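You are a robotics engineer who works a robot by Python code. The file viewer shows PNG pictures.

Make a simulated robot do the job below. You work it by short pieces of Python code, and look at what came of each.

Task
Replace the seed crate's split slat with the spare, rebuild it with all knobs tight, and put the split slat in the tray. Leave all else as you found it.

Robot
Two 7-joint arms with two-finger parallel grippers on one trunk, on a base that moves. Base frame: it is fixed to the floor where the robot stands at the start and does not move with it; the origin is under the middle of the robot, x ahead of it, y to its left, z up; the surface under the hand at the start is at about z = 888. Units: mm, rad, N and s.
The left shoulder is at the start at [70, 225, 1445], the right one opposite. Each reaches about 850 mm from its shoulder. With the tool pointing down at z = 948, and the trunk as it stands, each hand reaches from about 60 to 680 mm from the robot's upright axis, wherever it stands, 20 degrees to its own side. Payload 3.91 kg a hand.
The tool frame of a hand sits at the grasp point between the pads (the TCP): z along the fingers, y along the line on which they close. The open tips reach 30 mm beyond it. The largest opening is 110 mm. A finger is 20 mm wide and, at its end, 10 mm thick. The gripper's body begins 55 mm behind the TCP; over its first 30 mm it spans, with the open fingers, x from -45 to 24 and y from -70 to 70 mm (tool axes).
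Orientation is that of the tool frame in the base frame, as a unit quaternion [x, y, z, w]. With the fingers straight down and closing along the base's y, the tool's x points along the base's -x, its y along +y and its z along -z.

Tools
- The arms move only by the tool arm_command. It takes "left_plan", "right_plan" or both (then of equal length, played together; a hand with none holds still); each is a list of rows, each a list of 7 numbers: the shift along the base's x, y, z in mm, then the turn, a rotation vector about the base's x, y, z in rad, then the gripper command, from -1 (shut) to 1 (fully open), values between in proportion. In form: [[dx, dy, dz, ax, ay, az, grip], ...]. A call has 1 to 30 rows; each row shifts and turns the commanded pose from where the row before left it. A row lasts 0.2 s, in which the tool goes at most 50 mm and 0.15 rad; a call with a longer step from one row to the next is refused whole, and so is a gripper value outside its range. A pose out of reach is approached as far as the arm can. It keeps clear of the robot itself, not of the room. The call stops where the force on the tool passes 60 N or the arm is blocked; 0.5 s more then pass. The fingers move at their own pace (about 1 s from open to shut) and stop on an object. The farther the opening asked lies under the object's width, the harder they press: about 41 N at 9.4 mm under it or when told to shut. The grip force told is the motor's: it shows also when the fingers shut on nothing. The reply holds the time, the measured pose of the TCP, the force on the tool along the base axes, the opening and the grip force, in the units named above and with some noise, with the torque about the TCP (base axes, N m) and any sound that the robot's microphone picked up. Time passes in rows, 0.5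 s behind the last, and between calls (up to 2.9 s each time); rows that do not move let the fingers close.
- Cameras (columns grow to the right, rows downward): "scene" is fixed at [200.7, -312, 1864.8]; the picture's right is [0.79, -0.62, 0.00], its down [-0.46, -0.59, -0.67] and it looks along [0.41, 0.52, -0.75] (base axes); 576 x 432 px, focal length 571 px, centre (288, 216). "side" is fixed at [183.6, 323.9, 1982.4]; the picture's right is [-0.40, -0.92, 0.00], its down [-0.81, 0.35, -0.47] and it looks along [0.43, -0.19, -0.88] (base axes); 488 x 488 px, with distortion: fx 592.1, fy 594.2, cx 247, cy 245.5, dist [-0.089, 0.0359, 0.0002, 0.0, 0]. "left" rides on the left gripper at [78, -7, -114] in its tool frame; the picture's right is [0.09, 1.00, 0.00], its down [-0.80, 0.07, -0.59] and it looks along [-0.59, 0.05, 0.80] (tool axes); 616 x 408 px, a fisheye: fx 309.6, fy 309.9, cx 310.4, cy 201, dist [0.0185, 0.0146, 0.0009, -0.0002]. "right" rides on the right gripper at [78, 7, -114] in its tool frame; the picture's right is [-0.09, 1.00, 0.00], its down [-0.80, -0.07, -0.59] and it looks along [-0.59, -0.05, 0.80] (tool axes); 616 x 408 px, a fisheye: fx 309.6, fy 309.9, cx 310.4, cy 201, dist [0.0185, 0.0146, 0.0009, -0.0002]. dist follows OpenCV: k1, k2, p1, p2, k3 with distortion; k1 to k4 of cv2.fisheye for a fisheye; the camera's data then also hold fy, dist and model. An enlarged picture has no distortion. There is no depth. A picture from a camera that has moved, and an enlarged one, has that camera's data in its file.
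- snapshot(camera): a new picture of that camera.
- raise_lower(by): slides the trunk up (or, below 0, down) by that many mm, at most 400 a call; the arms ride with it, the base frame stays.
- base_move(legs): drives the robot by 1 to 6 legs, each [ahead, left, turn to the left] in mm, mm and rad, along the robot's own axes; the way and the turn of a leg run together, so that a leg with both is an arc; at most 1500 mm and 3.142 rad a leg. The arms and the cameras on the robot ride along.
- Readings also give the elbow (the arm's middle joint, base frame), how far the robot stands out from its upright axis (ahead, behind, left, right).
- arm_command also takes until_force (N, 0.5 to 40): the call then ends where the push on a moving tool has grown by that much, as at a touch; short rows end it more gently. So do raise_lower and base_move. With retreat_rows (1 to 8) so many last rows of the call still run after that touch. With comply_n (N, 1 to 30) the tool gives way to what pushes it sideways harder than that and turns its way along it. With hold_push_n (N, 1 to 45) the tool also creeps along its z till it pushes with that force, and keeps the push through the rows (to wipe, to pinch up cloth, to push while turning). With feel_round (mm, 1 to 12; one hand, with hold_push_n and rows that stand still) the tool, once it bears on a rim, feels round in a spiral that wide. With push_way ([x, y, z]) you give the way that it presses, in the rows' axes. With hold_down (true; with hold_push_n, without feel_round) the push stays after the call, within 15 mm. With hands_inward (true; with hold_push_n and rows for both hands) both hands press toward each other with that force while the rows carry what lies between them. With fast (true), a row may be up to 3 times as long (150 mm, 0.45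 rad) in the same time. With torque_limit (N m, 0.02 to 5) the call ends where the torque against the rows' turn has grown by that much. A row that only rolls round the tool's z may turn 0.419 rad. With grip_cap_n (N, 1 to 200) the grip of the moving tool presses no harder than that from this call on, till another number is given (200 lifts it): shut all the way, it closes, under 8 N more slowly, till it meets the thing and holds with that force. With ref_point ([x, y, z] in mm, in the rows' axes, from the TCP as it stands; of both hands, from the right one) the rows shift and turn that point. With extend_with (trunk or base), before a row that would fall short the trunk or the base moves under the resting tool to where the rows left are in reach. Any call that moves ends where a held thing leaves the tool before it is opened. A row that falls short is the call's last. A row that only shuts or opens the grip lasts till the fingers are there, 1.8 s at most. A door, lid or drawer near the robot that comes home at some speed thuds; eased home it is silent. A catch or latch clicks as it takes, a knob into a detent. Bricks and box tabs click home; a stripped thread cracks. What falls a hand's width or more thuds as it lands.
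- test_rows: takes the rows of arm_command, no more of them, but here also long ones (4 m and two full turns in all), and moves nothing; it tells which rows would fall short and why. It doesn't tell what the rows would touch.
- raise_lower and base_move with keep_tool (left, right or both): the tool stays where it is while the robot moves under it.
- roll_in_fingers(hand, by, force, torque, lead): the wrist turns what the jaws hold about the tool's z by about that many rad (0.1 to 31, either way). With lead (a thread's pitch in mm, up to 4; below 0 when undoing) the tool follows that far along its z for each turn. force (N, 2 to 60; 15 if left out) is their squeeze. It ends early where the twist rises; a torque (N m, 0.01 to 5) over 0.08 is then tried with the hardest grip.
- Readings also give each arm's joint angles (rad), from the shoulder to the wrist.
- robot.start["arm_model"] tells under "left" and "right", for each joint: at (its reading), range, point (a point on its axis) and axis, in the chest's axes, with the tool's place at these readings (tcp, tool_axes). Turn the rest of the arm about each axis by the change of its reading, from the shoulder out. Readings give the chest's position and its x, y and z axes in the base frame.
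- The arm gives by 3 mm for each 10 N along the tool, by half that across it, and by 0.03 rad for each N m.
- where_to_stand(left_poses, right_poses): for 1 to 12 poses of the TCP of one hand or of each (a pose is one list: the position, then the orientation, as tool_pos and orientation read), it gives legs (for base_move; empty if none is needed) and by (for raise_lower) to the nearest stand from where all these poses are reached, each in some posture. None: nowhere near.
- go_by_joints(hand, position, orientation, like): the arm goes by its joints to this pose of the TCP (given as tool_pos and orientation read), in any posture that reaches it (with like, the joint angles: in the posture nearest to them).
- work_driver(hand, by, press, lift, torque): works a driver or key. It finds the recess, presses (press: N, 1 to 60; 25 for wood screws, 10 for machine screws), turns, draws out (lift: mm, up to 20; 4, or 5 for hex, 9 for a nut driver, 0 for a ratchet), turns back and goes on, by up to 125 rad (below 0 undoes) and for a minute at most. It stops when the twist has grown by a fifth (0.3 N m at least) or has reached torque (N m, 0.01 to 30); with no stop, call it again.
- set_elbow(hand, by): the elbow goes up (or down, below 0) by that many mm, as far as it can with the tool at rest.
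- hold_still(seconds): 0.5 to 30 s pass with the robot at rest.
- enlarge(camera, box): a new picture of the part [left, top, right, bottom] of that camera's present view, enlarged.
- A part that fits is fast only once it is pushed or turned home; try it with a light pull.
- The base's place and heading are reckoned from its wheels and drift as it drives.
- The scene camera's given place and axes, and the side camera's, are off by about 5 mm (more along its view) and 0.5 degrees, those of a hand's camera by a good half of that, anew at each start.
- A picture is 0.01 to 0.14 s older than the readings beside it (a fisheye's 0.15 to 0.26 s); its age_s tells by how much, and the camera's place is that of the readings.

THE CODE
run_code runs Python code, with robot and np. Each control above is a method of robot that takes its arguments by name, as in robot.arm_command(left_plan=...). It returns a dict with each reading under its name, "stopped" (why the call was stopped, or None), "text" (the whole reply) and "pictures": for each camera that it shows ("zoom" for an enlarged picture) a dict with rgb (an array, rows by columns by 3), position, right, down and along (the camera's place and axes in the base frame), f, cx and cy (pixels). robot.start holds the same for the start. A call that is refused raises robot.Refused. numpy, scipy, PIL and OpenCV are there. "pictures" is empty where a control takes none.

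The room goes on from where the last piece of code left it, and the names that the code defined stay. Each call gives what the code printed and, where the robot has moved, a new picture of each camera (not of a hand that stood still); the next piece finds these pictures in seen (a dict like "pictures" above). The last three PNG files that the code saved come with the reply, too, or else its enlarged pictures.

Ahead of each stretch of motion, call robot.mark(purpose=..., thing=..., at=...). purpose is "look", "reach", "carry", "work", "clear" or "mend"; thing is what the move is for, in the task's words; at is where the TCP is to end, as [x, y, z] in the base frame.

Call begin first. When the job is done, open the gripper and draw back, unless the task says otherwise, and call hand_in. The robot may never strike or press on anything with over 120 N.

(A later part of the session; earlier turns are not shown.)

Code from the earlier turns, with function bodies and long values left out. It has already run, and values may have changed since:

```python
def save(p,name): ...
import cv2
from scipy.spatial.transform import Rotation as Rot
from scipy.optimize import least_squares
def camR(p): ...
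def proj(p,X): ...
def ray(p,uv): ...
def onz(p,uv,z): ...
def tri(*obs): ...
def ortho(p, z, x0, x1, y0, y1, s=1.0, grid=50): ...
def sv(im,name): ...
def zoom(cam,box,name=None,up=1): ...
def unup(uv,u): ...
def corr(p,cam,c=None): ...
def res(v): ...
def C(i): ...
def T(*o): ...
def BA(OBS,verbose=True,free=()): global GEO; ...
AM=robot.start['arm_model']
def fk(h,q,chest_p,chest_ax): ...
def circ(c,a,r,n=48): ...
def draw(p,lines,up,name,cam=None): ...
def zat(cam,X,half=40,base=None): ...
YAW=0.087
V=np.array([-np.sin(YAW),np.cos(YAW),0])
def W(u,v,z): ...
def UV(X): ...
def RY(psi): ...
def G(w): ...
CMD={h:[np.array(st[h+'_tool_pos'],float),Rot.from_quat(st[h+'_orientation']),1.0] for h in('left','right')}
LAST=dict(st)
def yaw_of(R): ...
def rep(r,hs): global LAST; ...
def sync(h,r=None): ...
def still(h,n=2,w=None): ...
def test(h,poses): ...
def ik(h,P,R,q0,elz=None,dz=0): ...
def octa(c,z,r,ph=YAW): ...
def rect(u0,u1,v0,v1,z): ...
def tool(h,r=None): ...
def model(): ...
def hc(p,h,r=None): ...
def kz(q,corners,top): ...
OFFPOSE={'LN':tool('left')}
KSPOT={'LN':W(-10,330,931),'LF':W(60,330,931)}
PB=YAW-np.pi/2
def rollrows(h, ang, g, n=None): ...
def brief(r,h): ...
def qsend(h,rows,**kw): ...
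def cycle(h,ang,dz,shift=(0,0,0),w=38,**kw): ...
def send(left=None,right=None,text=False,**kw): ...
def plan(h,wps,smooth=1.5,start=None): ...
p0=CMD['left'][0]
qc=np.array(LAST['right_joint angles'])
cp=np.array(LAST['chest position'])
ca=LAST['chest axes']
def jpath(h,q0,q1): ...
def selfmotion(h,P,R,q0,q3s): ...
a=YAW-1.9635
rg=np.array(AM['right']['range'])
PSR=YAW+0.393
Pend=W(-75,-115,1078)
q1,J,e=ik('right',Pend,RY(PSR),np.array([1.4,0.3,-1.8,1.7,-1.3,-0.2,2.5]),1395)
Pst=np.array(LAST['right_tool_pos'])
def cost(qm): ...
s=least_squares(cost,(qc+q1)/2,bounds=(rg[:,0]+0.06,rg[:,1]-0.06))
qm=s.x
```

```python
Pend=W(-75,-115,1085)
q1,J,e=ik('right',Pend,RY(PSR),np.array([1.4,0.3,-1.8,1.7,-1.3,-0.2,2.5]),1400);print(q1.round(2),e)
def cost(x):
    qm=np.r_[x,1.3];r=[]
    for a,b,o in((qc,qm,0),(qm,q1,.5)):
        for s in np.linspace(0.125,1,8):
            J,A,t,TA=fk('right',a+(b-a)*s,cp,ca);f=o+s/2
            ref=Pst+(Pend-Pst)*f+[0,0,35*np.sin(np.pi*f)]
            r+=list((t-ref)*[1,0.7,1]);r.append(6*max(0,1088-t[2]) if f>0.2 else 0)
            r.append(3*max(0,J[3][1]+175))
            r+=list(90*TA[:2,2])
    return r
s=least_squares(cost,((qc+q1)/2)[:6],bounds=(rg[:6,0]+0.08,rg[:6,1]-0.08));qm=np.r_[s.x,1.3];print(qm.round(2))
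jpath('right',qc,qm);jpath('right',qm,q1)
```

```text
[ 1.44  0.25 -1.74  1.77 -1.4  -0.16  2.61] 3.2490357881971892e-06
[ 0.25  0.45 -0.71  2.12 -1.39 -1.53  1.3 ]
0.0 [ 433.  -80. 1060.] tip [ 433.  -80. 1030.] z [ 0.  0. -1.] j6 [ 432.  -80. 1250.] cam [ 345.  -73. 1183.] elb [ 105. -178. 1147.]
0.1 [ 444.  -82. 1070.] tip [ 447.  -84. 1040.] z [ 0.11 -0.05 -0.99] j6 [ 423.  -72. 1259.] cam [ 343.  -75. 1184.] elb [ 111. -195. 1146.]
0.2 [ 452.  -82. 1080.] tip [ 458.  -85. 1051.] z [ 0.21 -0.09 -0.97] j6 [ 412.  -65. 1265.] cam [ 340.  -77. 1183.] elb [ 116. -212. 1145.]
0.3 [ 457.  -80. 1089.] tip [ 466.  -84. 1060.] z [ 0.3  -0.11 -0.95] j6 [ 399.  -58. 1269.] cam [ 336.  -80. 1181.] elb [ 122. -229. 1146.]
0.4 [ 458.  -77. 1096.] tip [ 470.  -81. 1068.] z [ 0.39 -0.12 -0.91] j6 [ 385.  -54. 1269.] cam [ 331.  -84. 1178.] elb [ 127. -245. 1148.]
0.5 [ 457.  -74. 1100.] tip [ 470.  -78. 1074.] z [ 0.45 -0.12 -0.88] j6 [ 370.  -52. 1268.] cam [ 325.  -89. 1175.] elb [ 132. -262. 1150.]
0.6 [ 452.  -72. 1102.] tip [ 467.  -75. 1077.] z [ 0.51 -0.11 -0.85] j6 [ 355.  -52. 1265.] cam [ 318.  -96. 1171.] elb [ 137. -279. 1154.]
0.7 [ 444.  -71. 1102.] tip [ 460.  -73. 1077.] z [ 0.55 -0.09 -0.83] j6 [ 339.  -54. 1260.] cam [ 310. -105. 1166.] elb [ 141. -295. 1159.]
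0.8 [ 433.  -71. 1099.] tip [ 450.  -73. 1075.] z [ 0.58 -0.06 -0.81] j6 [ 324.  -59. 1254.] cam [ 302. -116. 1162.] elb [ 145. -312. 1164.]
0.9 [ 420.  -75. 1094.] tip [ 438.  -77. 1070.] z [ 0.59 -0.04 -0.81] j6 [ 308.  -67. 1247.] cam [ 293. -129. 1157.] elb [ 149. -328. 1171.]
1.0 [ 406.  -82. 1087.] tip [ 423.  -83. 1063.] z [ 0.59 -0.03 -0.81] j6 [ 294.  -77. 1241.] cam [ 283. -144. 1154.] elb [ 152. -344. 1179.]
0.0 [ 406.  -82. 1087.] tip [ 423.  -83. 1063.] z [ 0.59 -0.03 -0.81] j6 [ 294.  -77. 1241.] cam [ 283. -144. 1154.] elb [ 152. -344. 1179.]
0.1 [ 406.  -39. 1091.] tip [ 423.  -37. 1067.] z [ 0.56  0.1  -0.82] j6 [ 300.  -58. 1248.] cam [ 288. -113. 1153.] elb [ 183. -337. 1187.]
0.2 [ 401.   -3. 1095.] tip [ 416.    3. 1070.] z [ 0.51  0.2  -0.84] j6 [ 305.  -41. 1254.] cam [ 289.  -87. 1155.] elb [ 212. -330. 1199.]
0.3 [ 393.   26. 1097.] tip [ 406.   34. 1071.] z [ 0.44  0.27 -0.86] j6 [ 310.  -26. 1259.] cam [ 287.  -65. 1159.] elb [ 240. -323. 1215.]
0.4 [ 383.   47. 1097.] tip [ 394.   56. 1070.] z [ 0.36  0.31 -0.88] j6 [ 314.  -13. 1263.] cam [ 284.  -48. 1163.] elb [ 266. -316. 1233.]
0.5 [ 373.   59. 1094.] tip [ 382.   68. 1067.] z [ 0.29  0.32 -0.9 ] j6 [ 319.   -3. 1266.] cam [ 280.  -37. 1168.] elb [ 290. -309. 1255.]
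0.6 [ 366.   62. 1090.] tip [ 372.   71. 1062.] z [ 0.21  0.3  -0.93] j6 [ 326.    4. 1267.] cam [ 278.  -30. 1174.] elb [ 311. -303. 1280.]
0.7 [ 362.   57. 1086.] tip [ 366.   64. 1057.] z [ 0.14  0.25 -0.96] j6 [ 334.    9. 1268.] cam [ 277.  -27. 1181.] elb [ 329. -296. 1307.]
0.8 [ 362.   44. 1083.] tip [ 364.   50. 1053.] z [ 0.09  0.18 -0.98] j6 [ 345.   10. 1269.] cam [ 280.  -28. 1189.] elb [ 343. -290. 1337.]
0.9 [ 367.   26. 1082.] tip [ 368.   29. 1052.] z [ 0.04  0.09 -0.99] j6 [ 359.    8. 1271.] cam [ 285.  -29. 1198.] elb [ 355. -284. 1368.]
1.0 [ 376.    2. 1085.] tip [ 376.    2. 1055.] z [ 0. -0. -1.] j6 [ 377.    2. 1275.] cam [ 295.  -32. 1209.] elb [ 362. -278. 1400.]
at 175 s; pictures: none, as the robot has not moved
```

```python
J,A,t,TA=fk('right',qm,cp,ca)
robot.mark(purpose='reach',thing='near right knob',at=W(-75,-115,1041).tolist())
r=robot.go_by_joints(hand='right',position=(t+[2,0,0]).tolist(),orientation=Rot.from_matrix(TA).as_quat().tolist(),like=qm.tolist())
sync('right',r);rep(r,['right'])
if not r['stopped'] and np.abs(np.array(r['right_joint angles'])-qm).max()<0.3:
    r=robot.go_by_joints(hand='right',position=Pend.tolist(),orientation=RY(PSR).as_quat().tolist(),like=q1.tolist())
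    CMD['right'][0]=Pend.copy();CMD['right'][1]=RY(PSR);rep(r,['right']);print(r['text'])
```

```text
right pos [ 408.6  -81.3 1085.7] uv [ -50.2 -201.2 1085.7] err [0. 0. 0.] yaw 0.787 rerr [0. 0. 0.] F [0.8, 0.3, -0.4] T [0.0, -0.02, -0.03] w 110.2 0.1 q [0.274, 0.504, -0.766, 2.135, -1.26, -1.504, 1.243] elb [155.4, -360.6, 1190.3]
clock 176.8 stopped None
right pos [ 375.4    2.8 1085.3] uv [ -75.9 -114.5 1085.3] err [-1.   0.4  0.3] yaw 0.481 rerr [0.005 0.003 0.001] F [-0.8, 0.1, -0.2] T [-0.02, 0.05, 0.03] w 110.2 0.0 q [1.517, 0.237, -1.831, 1.806, -1.311, -0.115, 2.651] elb [364.0, -278.5, 1423.8]
clock 180.5 stopped None
clock: 180.5
left_tool_pos: [376.4, 335.9, 1077.4]
left_orientation: [0.678, 0.735, 0.001, 0.003]
left_contact_force: [0.5, -0.1, 0.4]
left_ft_torque: [0.04, -0.01, -0.03]
left_grip_width: 29.7
left_gripper_force: 0.0
left_joint angles: [1.395, 1.318, -1.733, 2.014, -1.278, -0.185, 0.754]
left_elbow: [163.6, 511.4, 1428.7]
right_tool_pos: [375.4, 2.8, 1085.3]
right_orientation: [-0.238, 0.971, 0.003, -0.001]
right_contact_force: [-0.8, 0.1, -0.2]
right_ft_torque: [-0.02, 0.05, 0.03]
right_grip_width: 110.2
right_gripper_force: 0.0
right_joint angles: [1.517, 0.237, -1.831, 1.806, -1.311, -0.115, 2.651]
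right_elbow: [364.0, -278.5, 1423.8]
trunk travel left (down, up): [-939.0, 1.0]
robot x, y, heading: [2.1, 0.7, -0.003]
stands out: [441.0, 265.0, 582.0, 335.0]
chest position: [5.3, 2.4, 1446.0]
chest axes: [[1.0, 0.0, -0.0037], [0.0, 1.0, -0.0017], [0.0037, 0.0017, 1.0]]
at 180 s; pictures: scene, right, side
```

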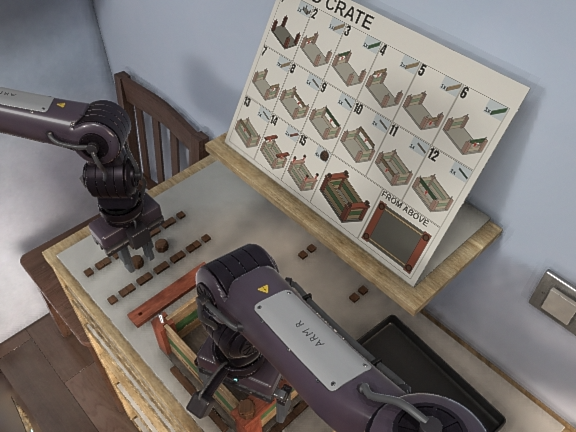

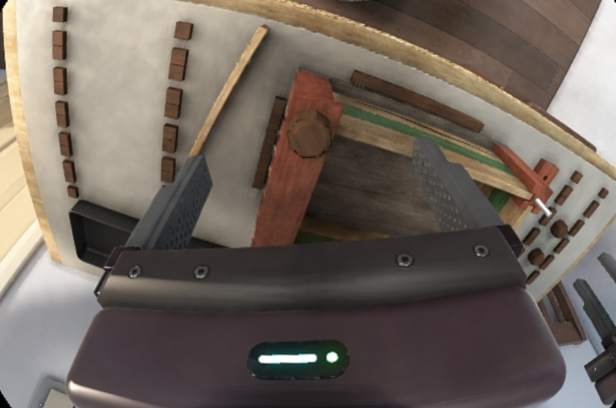

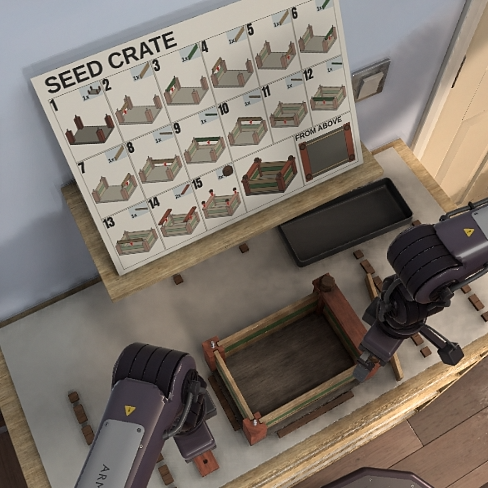

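```python
p0=zoom('right',[240,60,390,210]);P,R=tool('right');print(R.inv().apply(p0['position']-P))
p=hc(p0,'right');draw(p,model(),1.5,'a.png');
p2=hc(zoom('right',[470,120,600,250]),'right');draw(p2,[W(-75,115,1019.1)[None],W(-75,115,997)[None]],1.5,'b.png');
```

```text
[  78.60253008    8.40105944 -112.10885097]
at 180 s; pictures: a.png, b.png
```

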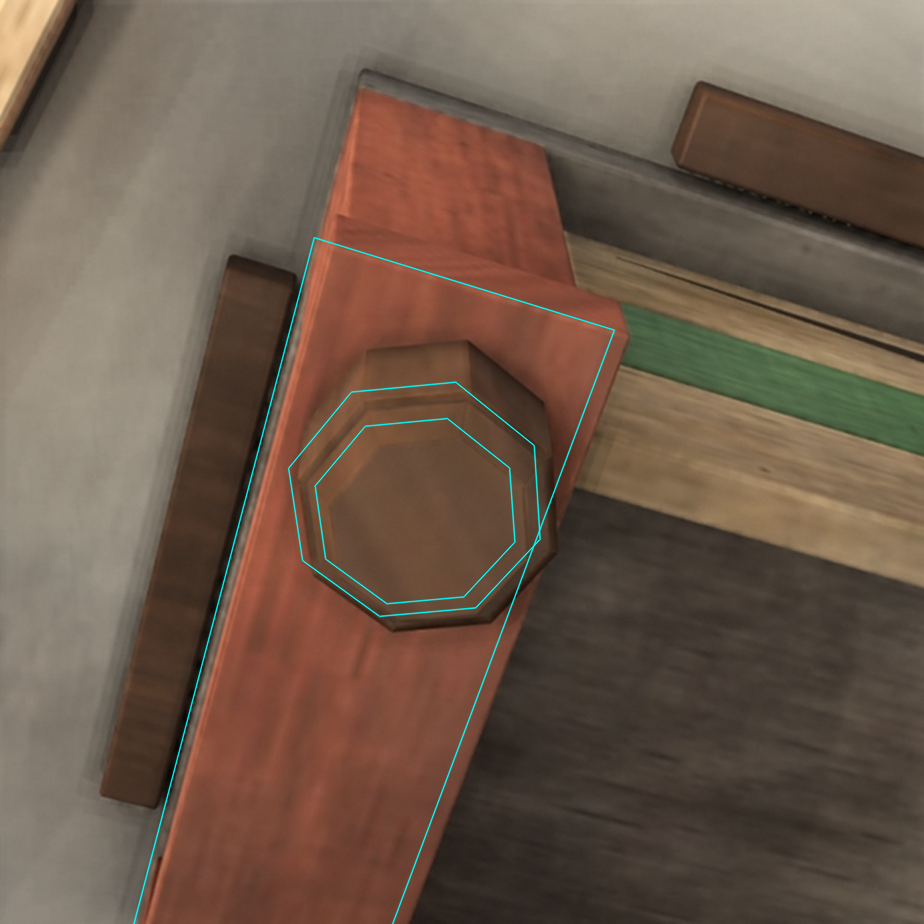

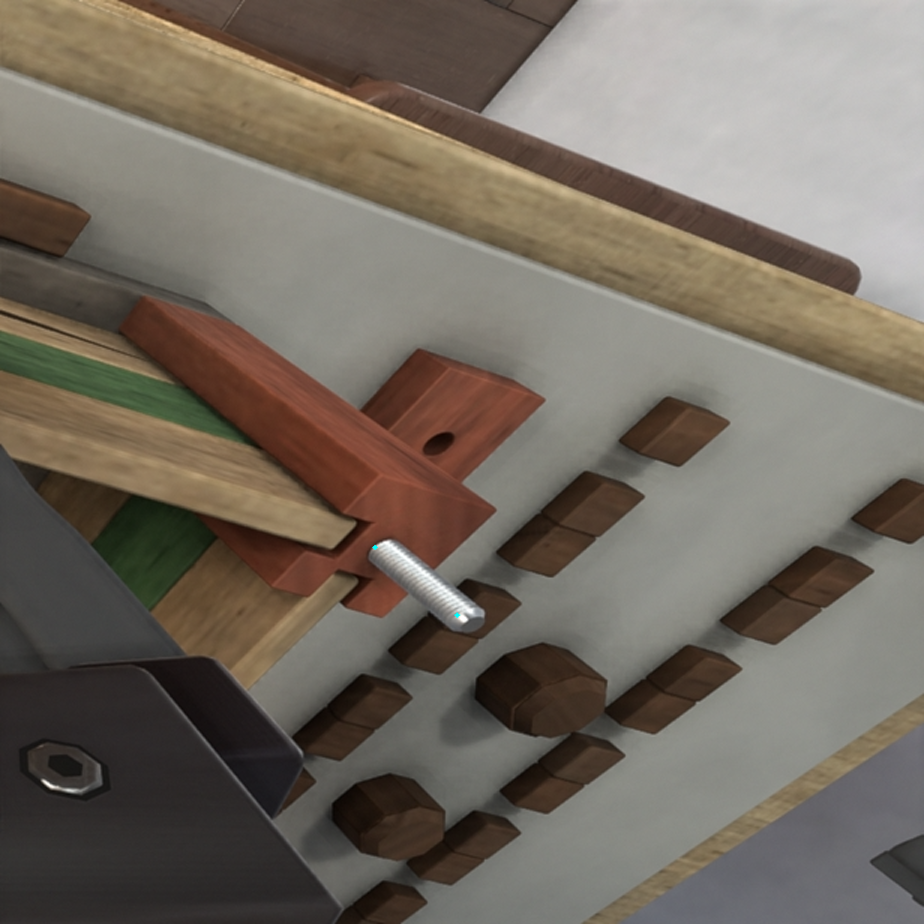

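```python
k=onz(p,unup((429,529),1.5),1026);print(UV(k))
KRN=W(-74.2,-113.5,1041.5)
r=send(right=plan('right',[(KRN+[0,0,20],None,42,10),(KRN,None,42,10)])+still('right',1))
p=hc(zoom('right',[250,90,370,210],'a',1.4),'right')
```

```text
[ -74.  -113.2 1026. ]
right pos [ 376.     3.1 1040.9] uv [ -75.3 -114.3 1040.9] err [-1.  -0.9 -0.6] yaw 0.479 rerr [-0.001  0.004 -0.001] F [-0.2, 0.1, 0.5] T [0.0, 0.0, -0.02] w 109.5 0.1 q [1.489, 0.19, -1.946, 1.728, -1.196, -0.138, 2.618] elb [365.7, -261.2, 1413.8]
clock 182.8 stopped None
at 183 s; pictures: scene, right, side, a.png
```

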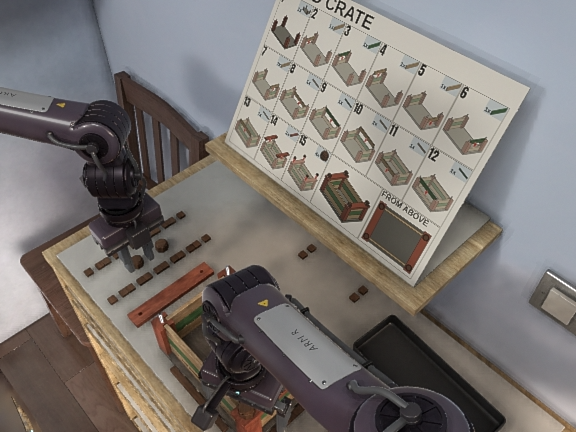

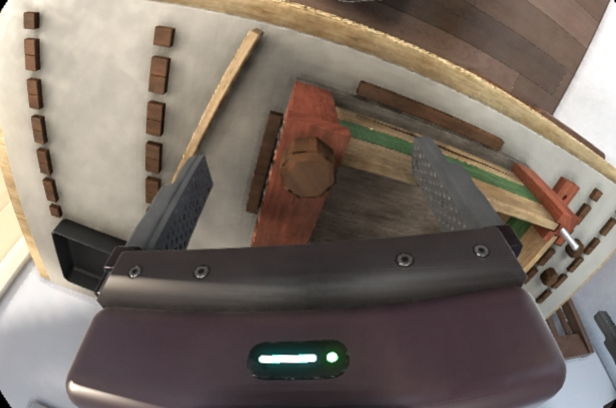

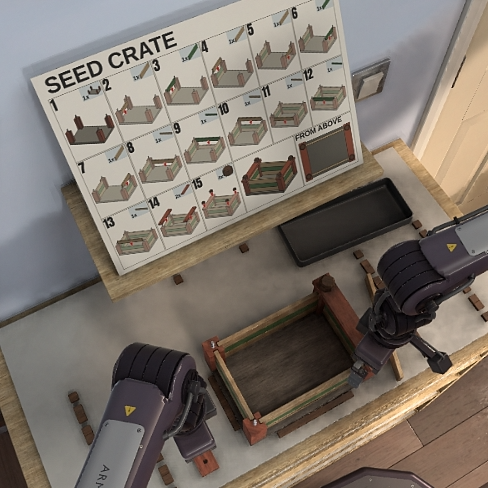

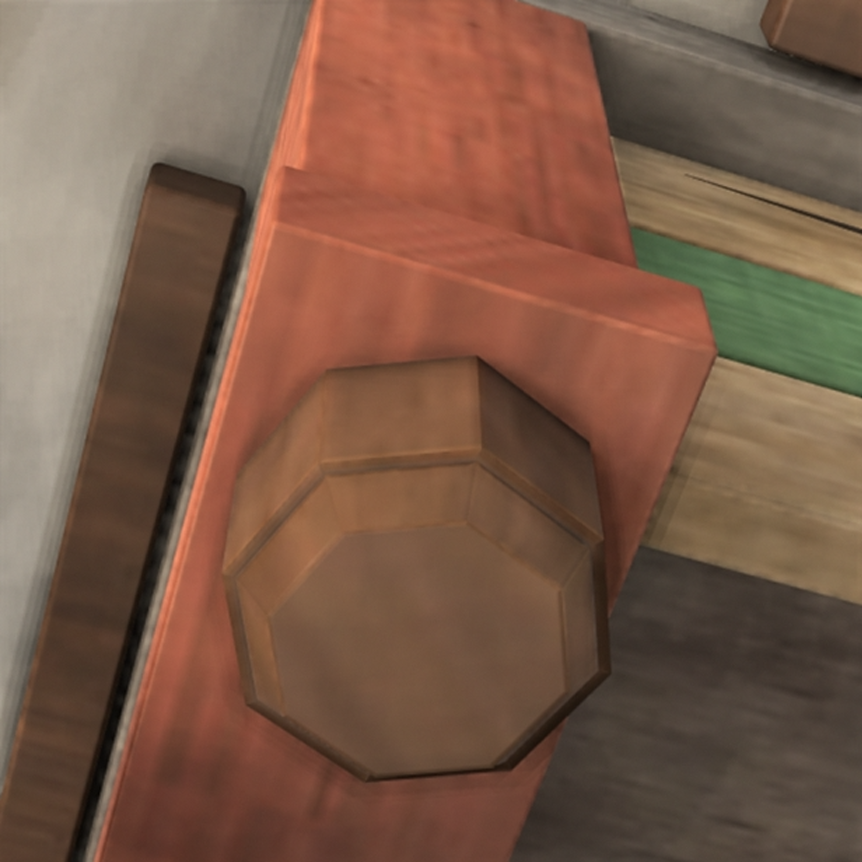

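```python
def rest(rows,n=1): return rows+[[0,0,0,0,0,0,rows[-1][6]] for _ in range(n)]
print(UV(onz(p,unup((420,650),1.4),1026)))
robot.mark(purpose='work',thing='near right knob',at=(KRN+[0,0,4]).tolist())
r=qsend('right',[[0,0,0,0,0,0,-1]]+rollrows('right',np.pi,-1))
print(r['right_joint angles'],r['right_elbow'])
p=hc(zoom('right',[250,90,370,210],'a',1.4),'right')
```

```text
[ -73.8 -114.3 1026. ]
 yaw -2.66 [ -74.1 -113.  1040.9] F [-0.6, -1.9, 0.3] T [0.04, -0.02, -0.05] w 25.8 t 186.7 None
[1.834, -0.019, -2.323, 1.801, -0.78, 0.103, -0.298] [363.4, -202.9, 1506.3]
at 187 s; pictures: scene, right, side, a.png
```

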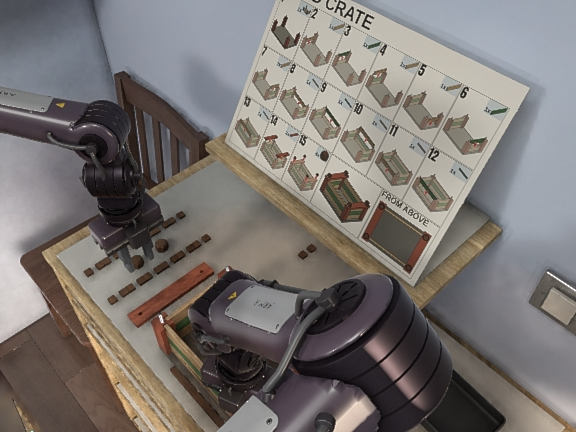

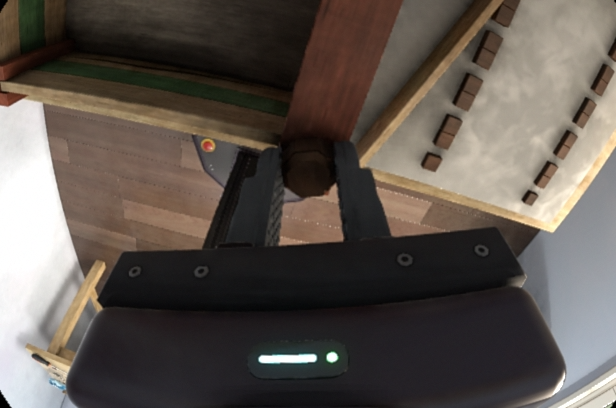

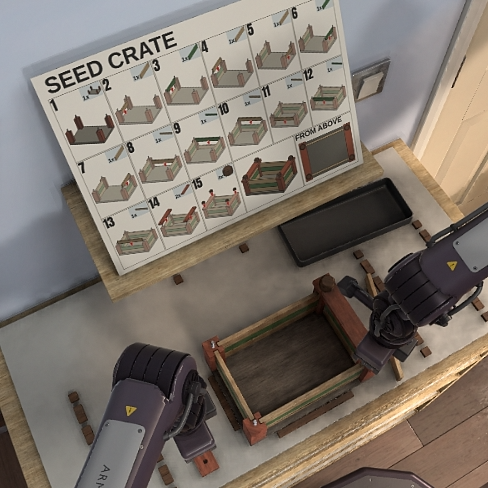

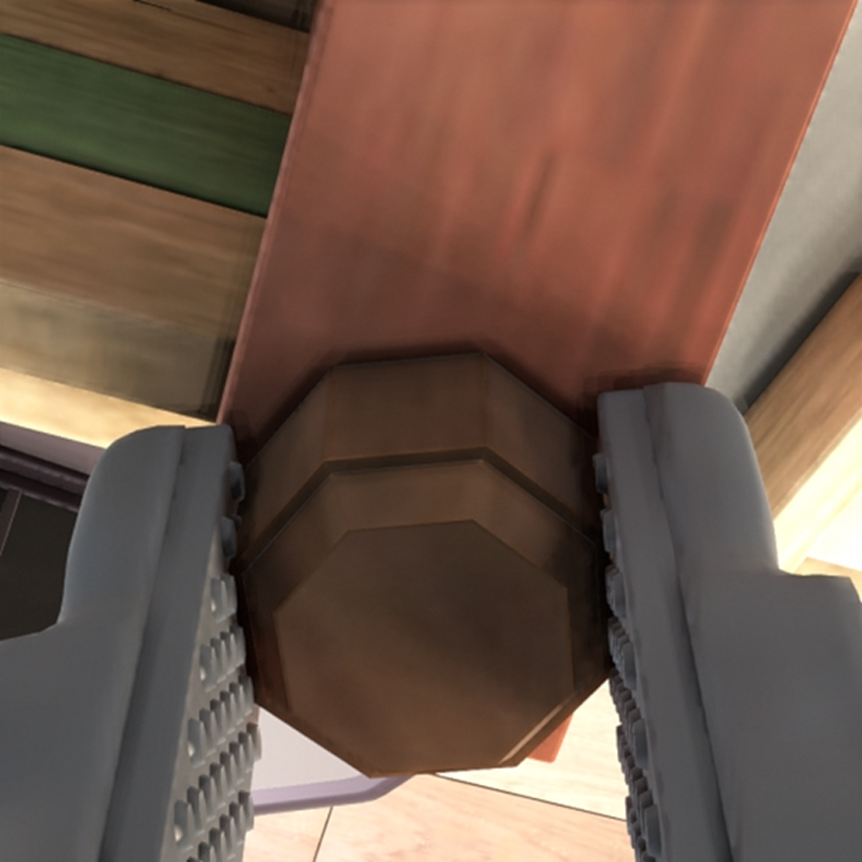

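```python
def cycle(h,ang,dz,shift=(0,0,0),w=38,fwd=None,**kw):
    s=np.array(shift,float)+[0,0,dz]
    rows=[[0,0,0,0,0,0,G(w)]]+rollrows(h,-ang,G(w))+[[*s.tolist(),0,0,0,G(w)],[0,0,0,0,0,0,-1]]+rollrows(h,fwd or ang,-1)
    return qsend(h,rows,**kw)
ok=True
for i in range(6):
    r=cycle('right',np.pi,0.65,fwd=(2.4 if i==5 else None))
    if r['stopped'] or np.linalg.norm(r['right_contact_force'])>15: ok=False;break
if ok: r=qsend('right',[[0,0,2,0,0,0,-1]]*4,until_force=7)
print(UV(CMD['right'][0]),r['right_joint angles'],r['right_elbow'])
p=hc(zoom('right',[250,90,370,210],'a',1.4),'right')
```

```text
yaw -2.66 [ -74.3 -112.7 1042.7] F [-2.4, -2.8, 6.6] T [0.08, -0.02, -0.04] w 25.8 t 192.4 None
 yaw -2.66 [ -74.6 -112.7 1044.4] F [1.2, -1.6, 3.0] T [0.02, 0.01, 0.01] w 25.8 t 199.4 None
 yaw -2.66 [ -74.3 -112.4 1044.8] F [2.3, -2.2, 2.0] T [-0.03, -0.05, 0.01] w 25.8 t 205.1 None
 yaw -2.66 [ -75.5 -112.7 1046.2] F [0.7, 1.2, 4.1] T [0.01, -0.04, -0.04] w 25.8 t 210.8 None
 yaw -2.66 [ -74.5 -112.5 1047.8] F [-1.8, -0.7, 2.9] T [0.07, -0.05, -0.01] w 25.8 t 216.3 None
 yaw 2.88 [ -74.  -113.2 1048.1] F [1.3, 0.4, 0.0] T [-0.02, -0.09, -0.01] w 25.8 t 221.8 None
 yaw 2.88 [ -74.2 -113.2 1053.7] F [-0.1, 0.6, -0.2] T [0.0, -0.02, 0.03] w 25.8 t 223.5 None
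[ -74.2 -113.5 1053.4] [1.723, 0.091, -2.161, 1.796, -0.981, 0.023, 0.36] [368.4, -235.2, 1478.9]
at 223 s; pictures: scene, right, left, side, a.png
```

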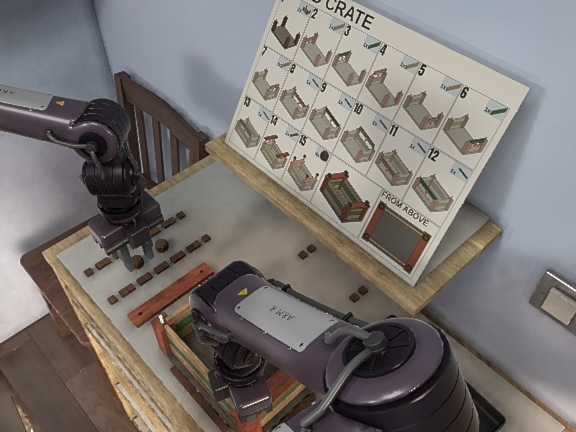

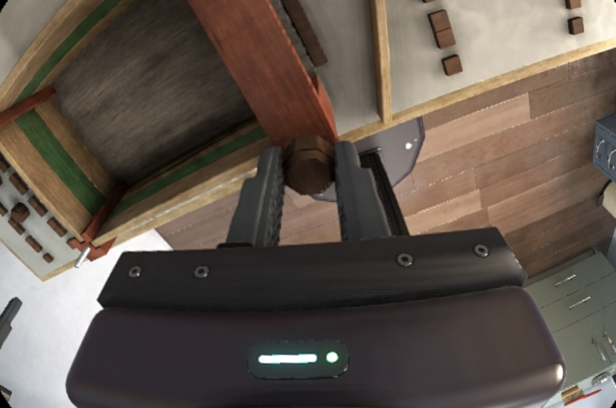

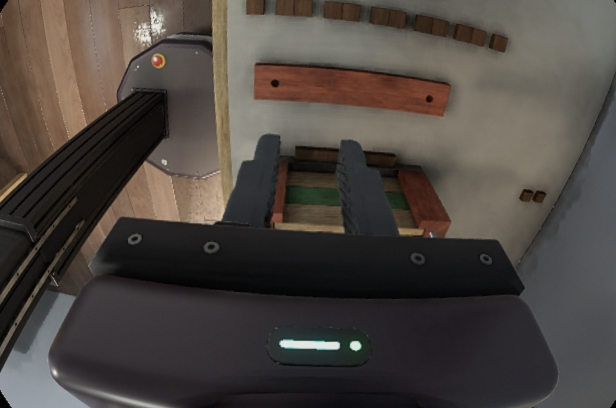

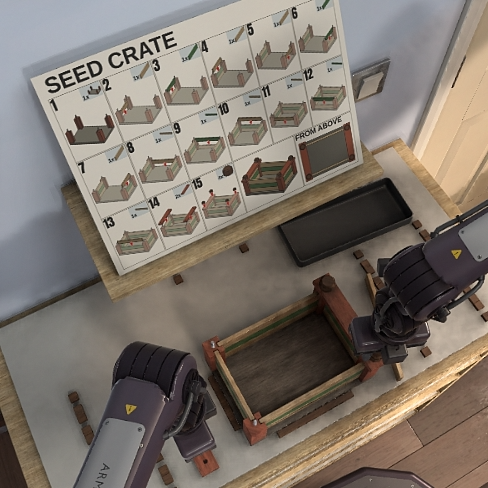

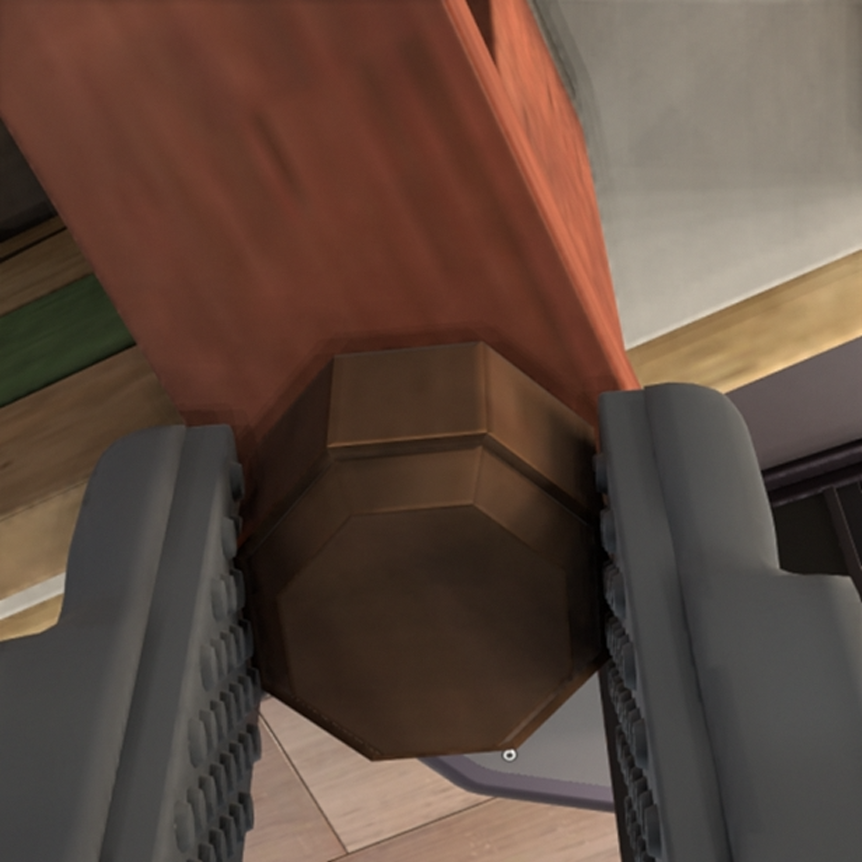

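```python
OFFPOSE['RN']=tool('right');PBR=YAW+np.pi/2
KSPOT['RN']=W(-45,-283,933)
robot.mark(purpose='carry',thing='near right knob',at=KSPOT['RN'].tolist())
p0=CMD['right'][0]
r=send(right=plan('right',[(p0+[0,0,16],None,0,14),(W(-62,-195,1062),2.3,0,40),(W(-45,-283,995),PBR,0,40),(W(-45,-283,941),PBR,0,25)]))
r=send(right=[[0,0,-2,0,0,0,-1]]*9,until_force=3)
```

```text
right pos [ 418.7 -162.6  939.9] uv [ -47.2 -283.1  939.9] err [-2.2 -0.3 -1.1] yaw 1.661 rerr [-0.001 -0.001  0.004] F [0.1, -0.4, -0.4] T [0.01, 0.01, 0.01] w 25.8 41.6 q [1.377, 0.562, -2.142, 1.618, -0.901, -0.199, 0.948] elb [327.7, -369.3, 1385.3]
clock 226.6 stopped None
right pos [ 421.1 -162.7  933.6] uv [ -44.8 -283.4  933.6] err [ 0.2 -0.4  0. ] yaw 1.661 rerr [-0.001 -0.001  0.004] F [-0.6, 0.1, 0.0] T [0.03, 0.02, -0.02] w 25.8 41.0 q [1.361, 0.552, -2.143, 1.595, -0.888, -0.199, 0.937] elb [327.3, -367.0, 1376.5]
clock 228.3 stopped stopped in row 6 (right hand): the force on the tool changed by as much as was asked; the commanded pose now lies on the row's line, as far along as the tool got
at 228 s; pictures: scene, right, side
```

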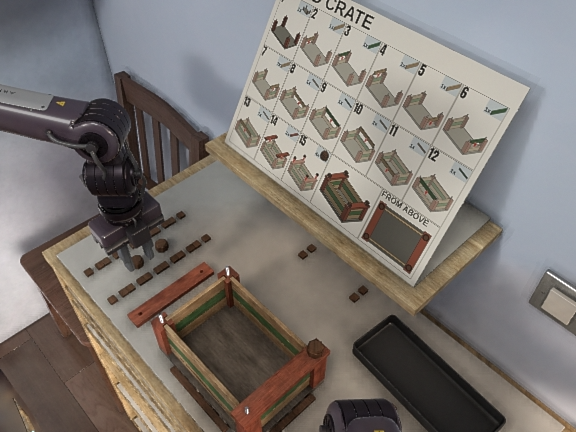

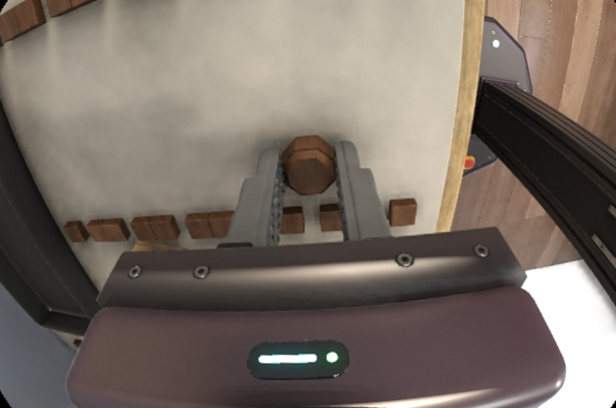

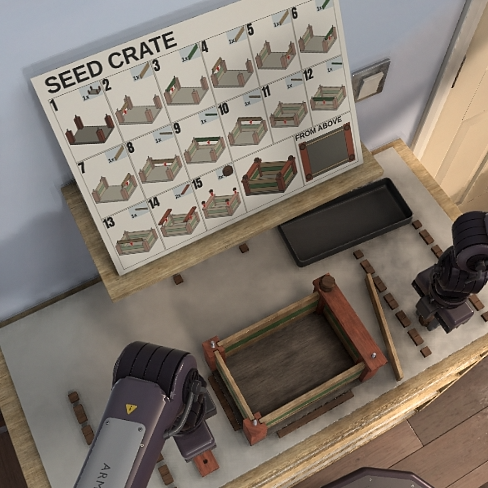

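```python
KSPOT['RN']=np.array(LAST['right_tool_pos'])
def pair(X,half=25,up=1.0):
    pa=zat('scene',X,half);pb=zat('side',X,half*1.15);return pa,pb
def sheet(ps,name,cols,size=400,marks=None):
    ims=[]
    for i,p in enumerate(ps):
        im=p['rgb'];H,Wd=im.shape[:2];y0=(H-size)//2;x0=(Wd-size)//2
        p['off']=(x0-(i%cols)*size,y0-(i//cols)*size)
        c=np.ascontiguousarray(im[y0:y0+size,x0:x0+size])
        if marks is not None:
            for uv in proj(p,marks[i]): cv2.drawMarker(c,(int(round(uv[0]-x0)),int(round(uv[1]-y0))),(0,255,255),cv2.MARKER_CROSS,7,1)
        ims.append(c)
    while len(ims)%cols: ims.append(np.zeros_like(ims[0]))
    sv(np.vstack([np.hstack(ims[i:i+cols]) for i in range(0,len(ims),cols)]),name)
def sh(p,uv): return (p,(uv[0]+p['off'][0],uv[1]+p['off'][1]))
pts=[W(-75,115,1019),W(75,115,1019),W(-75,-115,1019),W(75,-115,1026)]
PP=[pair(X,20) for X in pts]
sheet([p[0] for p in PP]+[p[1] for p in PP],'a.png',4,300,[[X] for X in pts]*2)
a=YAW-0.393
test('right',[(W(-45,-283,980),PBR),(W(20,-215,1064),0.7),(W(75,-114,1064),a),(W(75,-114,1041),a),(W(75,-114,1047),a+1.2),(W(75,-114,1047),a+2.356),(W(75,-114,1070),a+2.356),(W(40,-283,1000),PBR),(W(40,-283,933),PBR)])
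```

```text
right every row is in reach
at 228 s; pictures: scene, side, a.png
```

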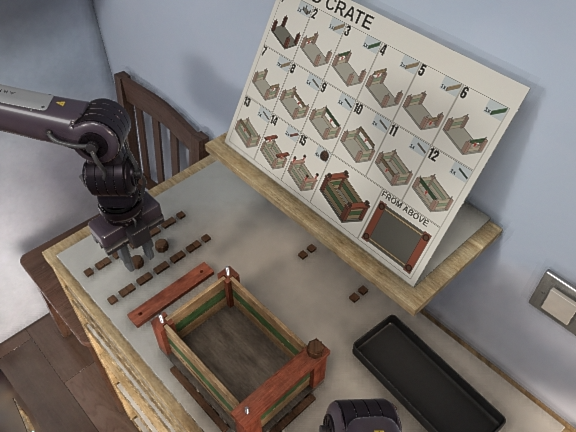

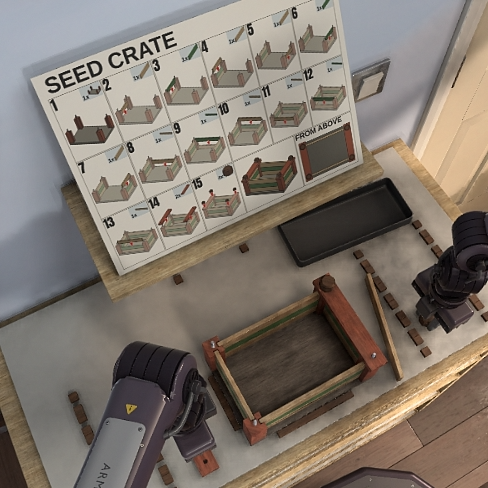

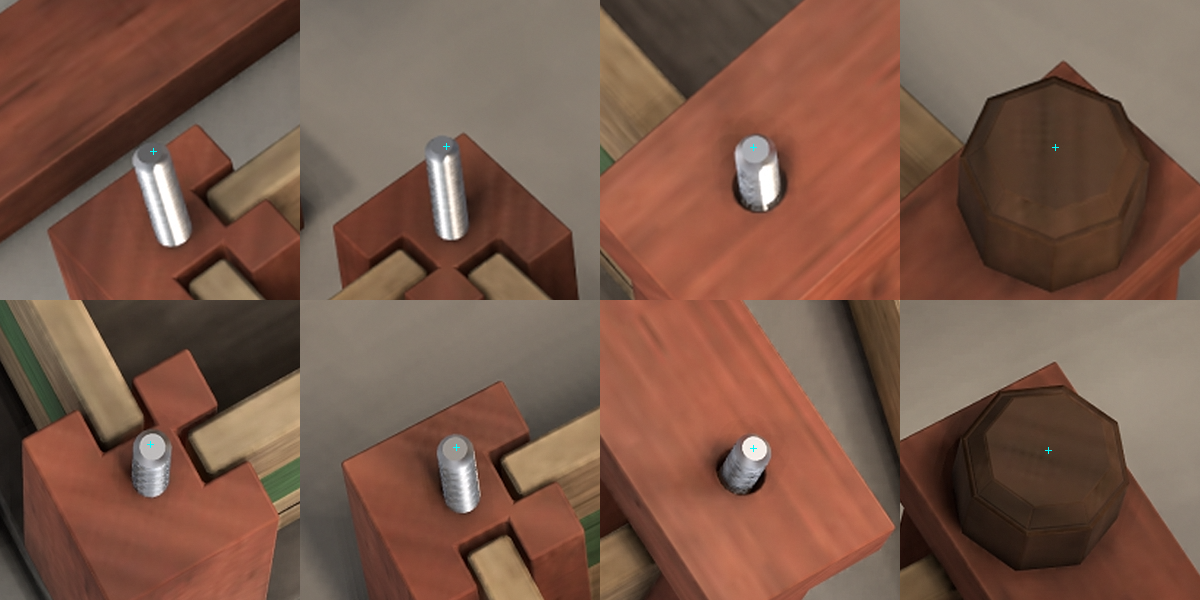

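```python
robot.mark(purpose='clear',thing='near right knob',at=(KSPOT['RN']+[0,0,30]).tolist())
r=qsend('right',still('right',1,42))
KRF=W(75.6,-113.8,1041.5)
robot.mark(purpose='reach',thing='far right knob',at=KRF.tolist())
p0=CMD['right'][0]
r=send(right=rest(plan('right',[(p0+[0,0,45],None,42,25),(W(20,-215,1064),0.45,42,42),(KRF+[0,0,23],a,42,35),(KRF,a,42,10)]),2))
p=hc(zoom('right',[250,90,370,210],'a',1.4),'right')
```

```text
yaw 1.66 [ -44.9 -283.5  934.1] F [-0.4, -0.3, -0.3] T [0.01, -0.01, 0.01] w 41.6 t 229.2 None
right pos [ 526.6   17.6 1041.5] uv [  76.  -112.9 1041.5] err [0.3 0.9 0. ] yaw -0.305 rerr [0.002 0.002 0.001] F [-0.3, -0.3, -0.7] T [0.0, 0.0, 0.01] w 41.6 0.1 q [1.37, 0.024, -1.738, 1.009, -1.312, -0.079, 2.868] elb [366.7, -212.4, 1378.2]
clock 233.7 stopped None
at 234 s; pictures: scene, right, side, a.png
```

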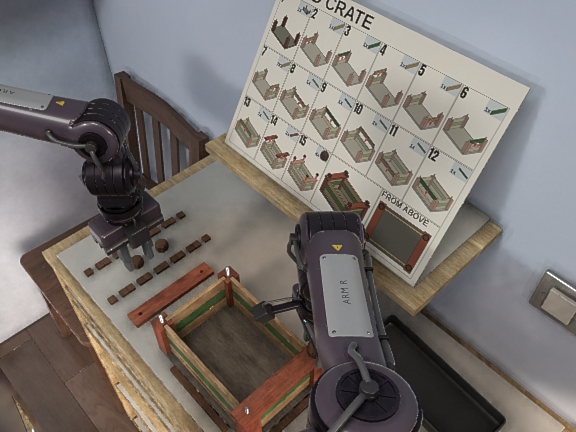

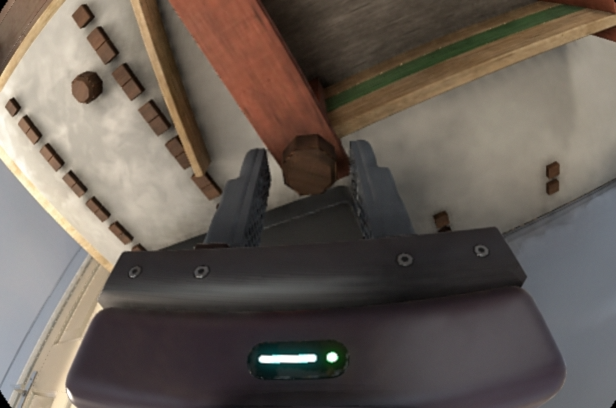

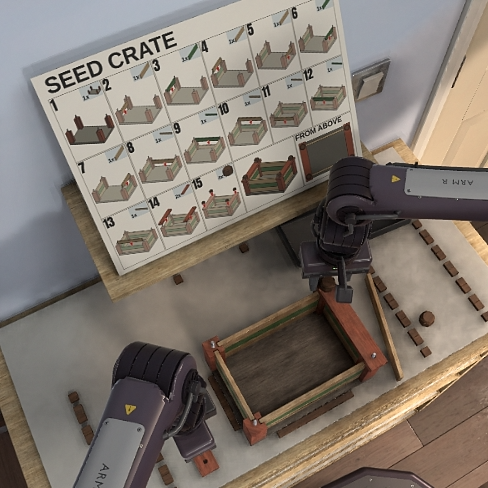

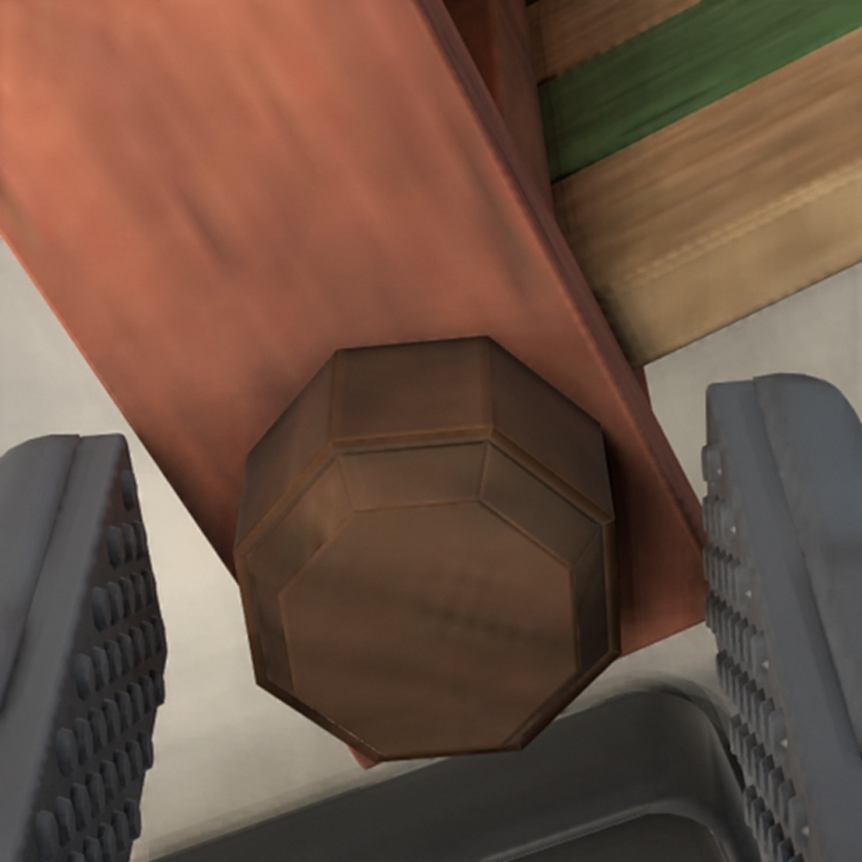

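```python
print(UV(onz(p,unup((430,627),1.4),1026)))
robot.mark(purpose='work',thing='far right knob',at=(KRF+[0,0,5]).tolist())
r=qsend('right',[[0,0,0,0,0,0,-1]]+rollrows('right',2.356,-1))
print(r['right_joint angles'],r['right_elbow'])
```

```text
[  76.1 -112.7 1026. ]
 yaw 2.05 [  75.8 -112.7 1042.1] F [-3.5, 2.8, 1.0] T [0.04, -0.14, -0.03] w 25.6 t 236.2 None
[1.616, -0.066, -2.199, 1.131, -1.0, 0.297, 0.785] [366.2, -188.5, 1445.0]
at 236 s; pictures: scene, right, side
```

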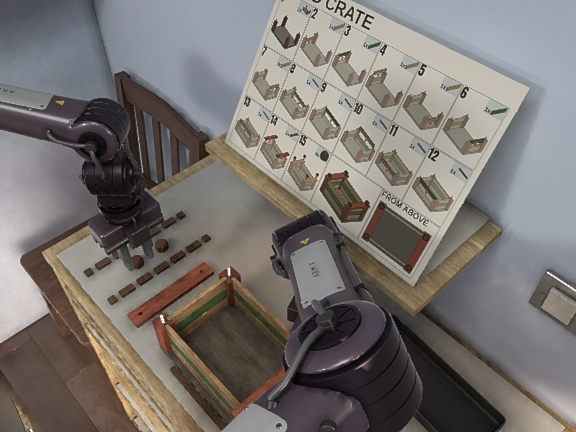

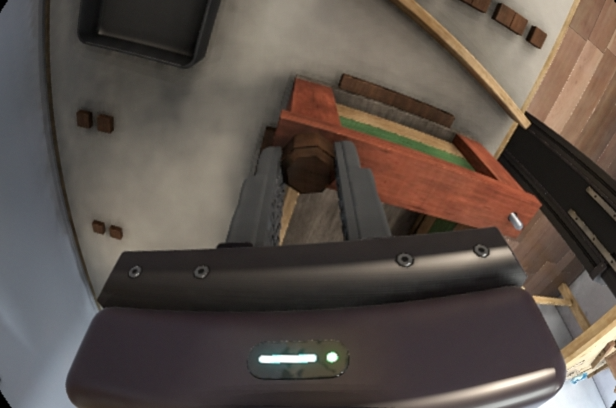

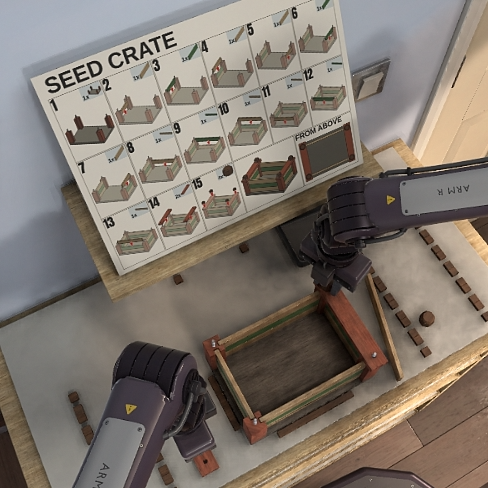

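```python
ok=True
for i in range(8):
    r=cycle('right',2.356,0.55,shift=(0.8*V if i==0 else (0,0,0)))
    if r['stopped'] or np.linalg.norm(r['right_contact_force'])>15: ok=False;break
if ok: r=qsend('right',[[0,0,2,0,0,0,-1]]*4,until_force=7)
print(UV(CMD['right'][0]),r['right_joint angles'],r['right_elbow'])
p=hc(zoom('right',[250,90,370,210],'a',1.4),'right')
```

```text
yaw 2.05 [  76.8 -114.1 1042. ] F [0.5, -3.0, 0.1] T [0.12, -0.02, -0.06] w 25.6 t 241.8 None
 yaw 2.05 [  75.5 -113.4 1044. ] F [-1.8, -3.3, 1.7] T [0.07, 0.0, -0.04] w 25.6 t 246.7 None
 yaw 2.05 [  75.2 -113.2 1044.8] F [-1.2, 0.3, 1.9] T [0.03, -0.03, -0.04] w 25.6 t 252.4 None
 yaw 2.05 [  75.3 -113.5 1044.6] F [-1.8, 0.6, -0.1] T [0.01, -0.04, -0.02] w 25.6 t 257.9 None
 yaw 2.05 [  76.  -113.6 1046.9] F [-1.1, 0.8, 3.5] T [-0.01, -0.03, -0.06] w 25.6 t 262.9 None
 yaw 2.05 [  75.6 -113.4 1046.9] F [-0.5, 0.5, 2.4] T [0.07, -0.11, -0.06] w 25.6 t 267.3 None
 yaw 2.05 [  74.9 -113.9 1047.6] F [0.0, -1.3, 2.2] T [0.01, -0.03, -0.05] w 25.6 t 272.0 None
 yaw 2.06 [  76.5 -113.4 1048.3] F [0.2, 0.0, -0.1] T [-0.02, 0.01, -0.02] w 25.6 t 276.8 None
 yaw 2.05 [  76.2 -112.3 1055.1] F [0.3, -0.6, -0.2] T [-0.01, -0.02, 0.0] w 25.6 t 278.0 None
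[  75.6 -113.  1053.9] [1.663, -0.058, -2.197, 1.168, -1.009, 0.321, 0.806] [368.6, -192.2, 1457.3]
at 278 s; pictures: scene, right, side, a.png
```

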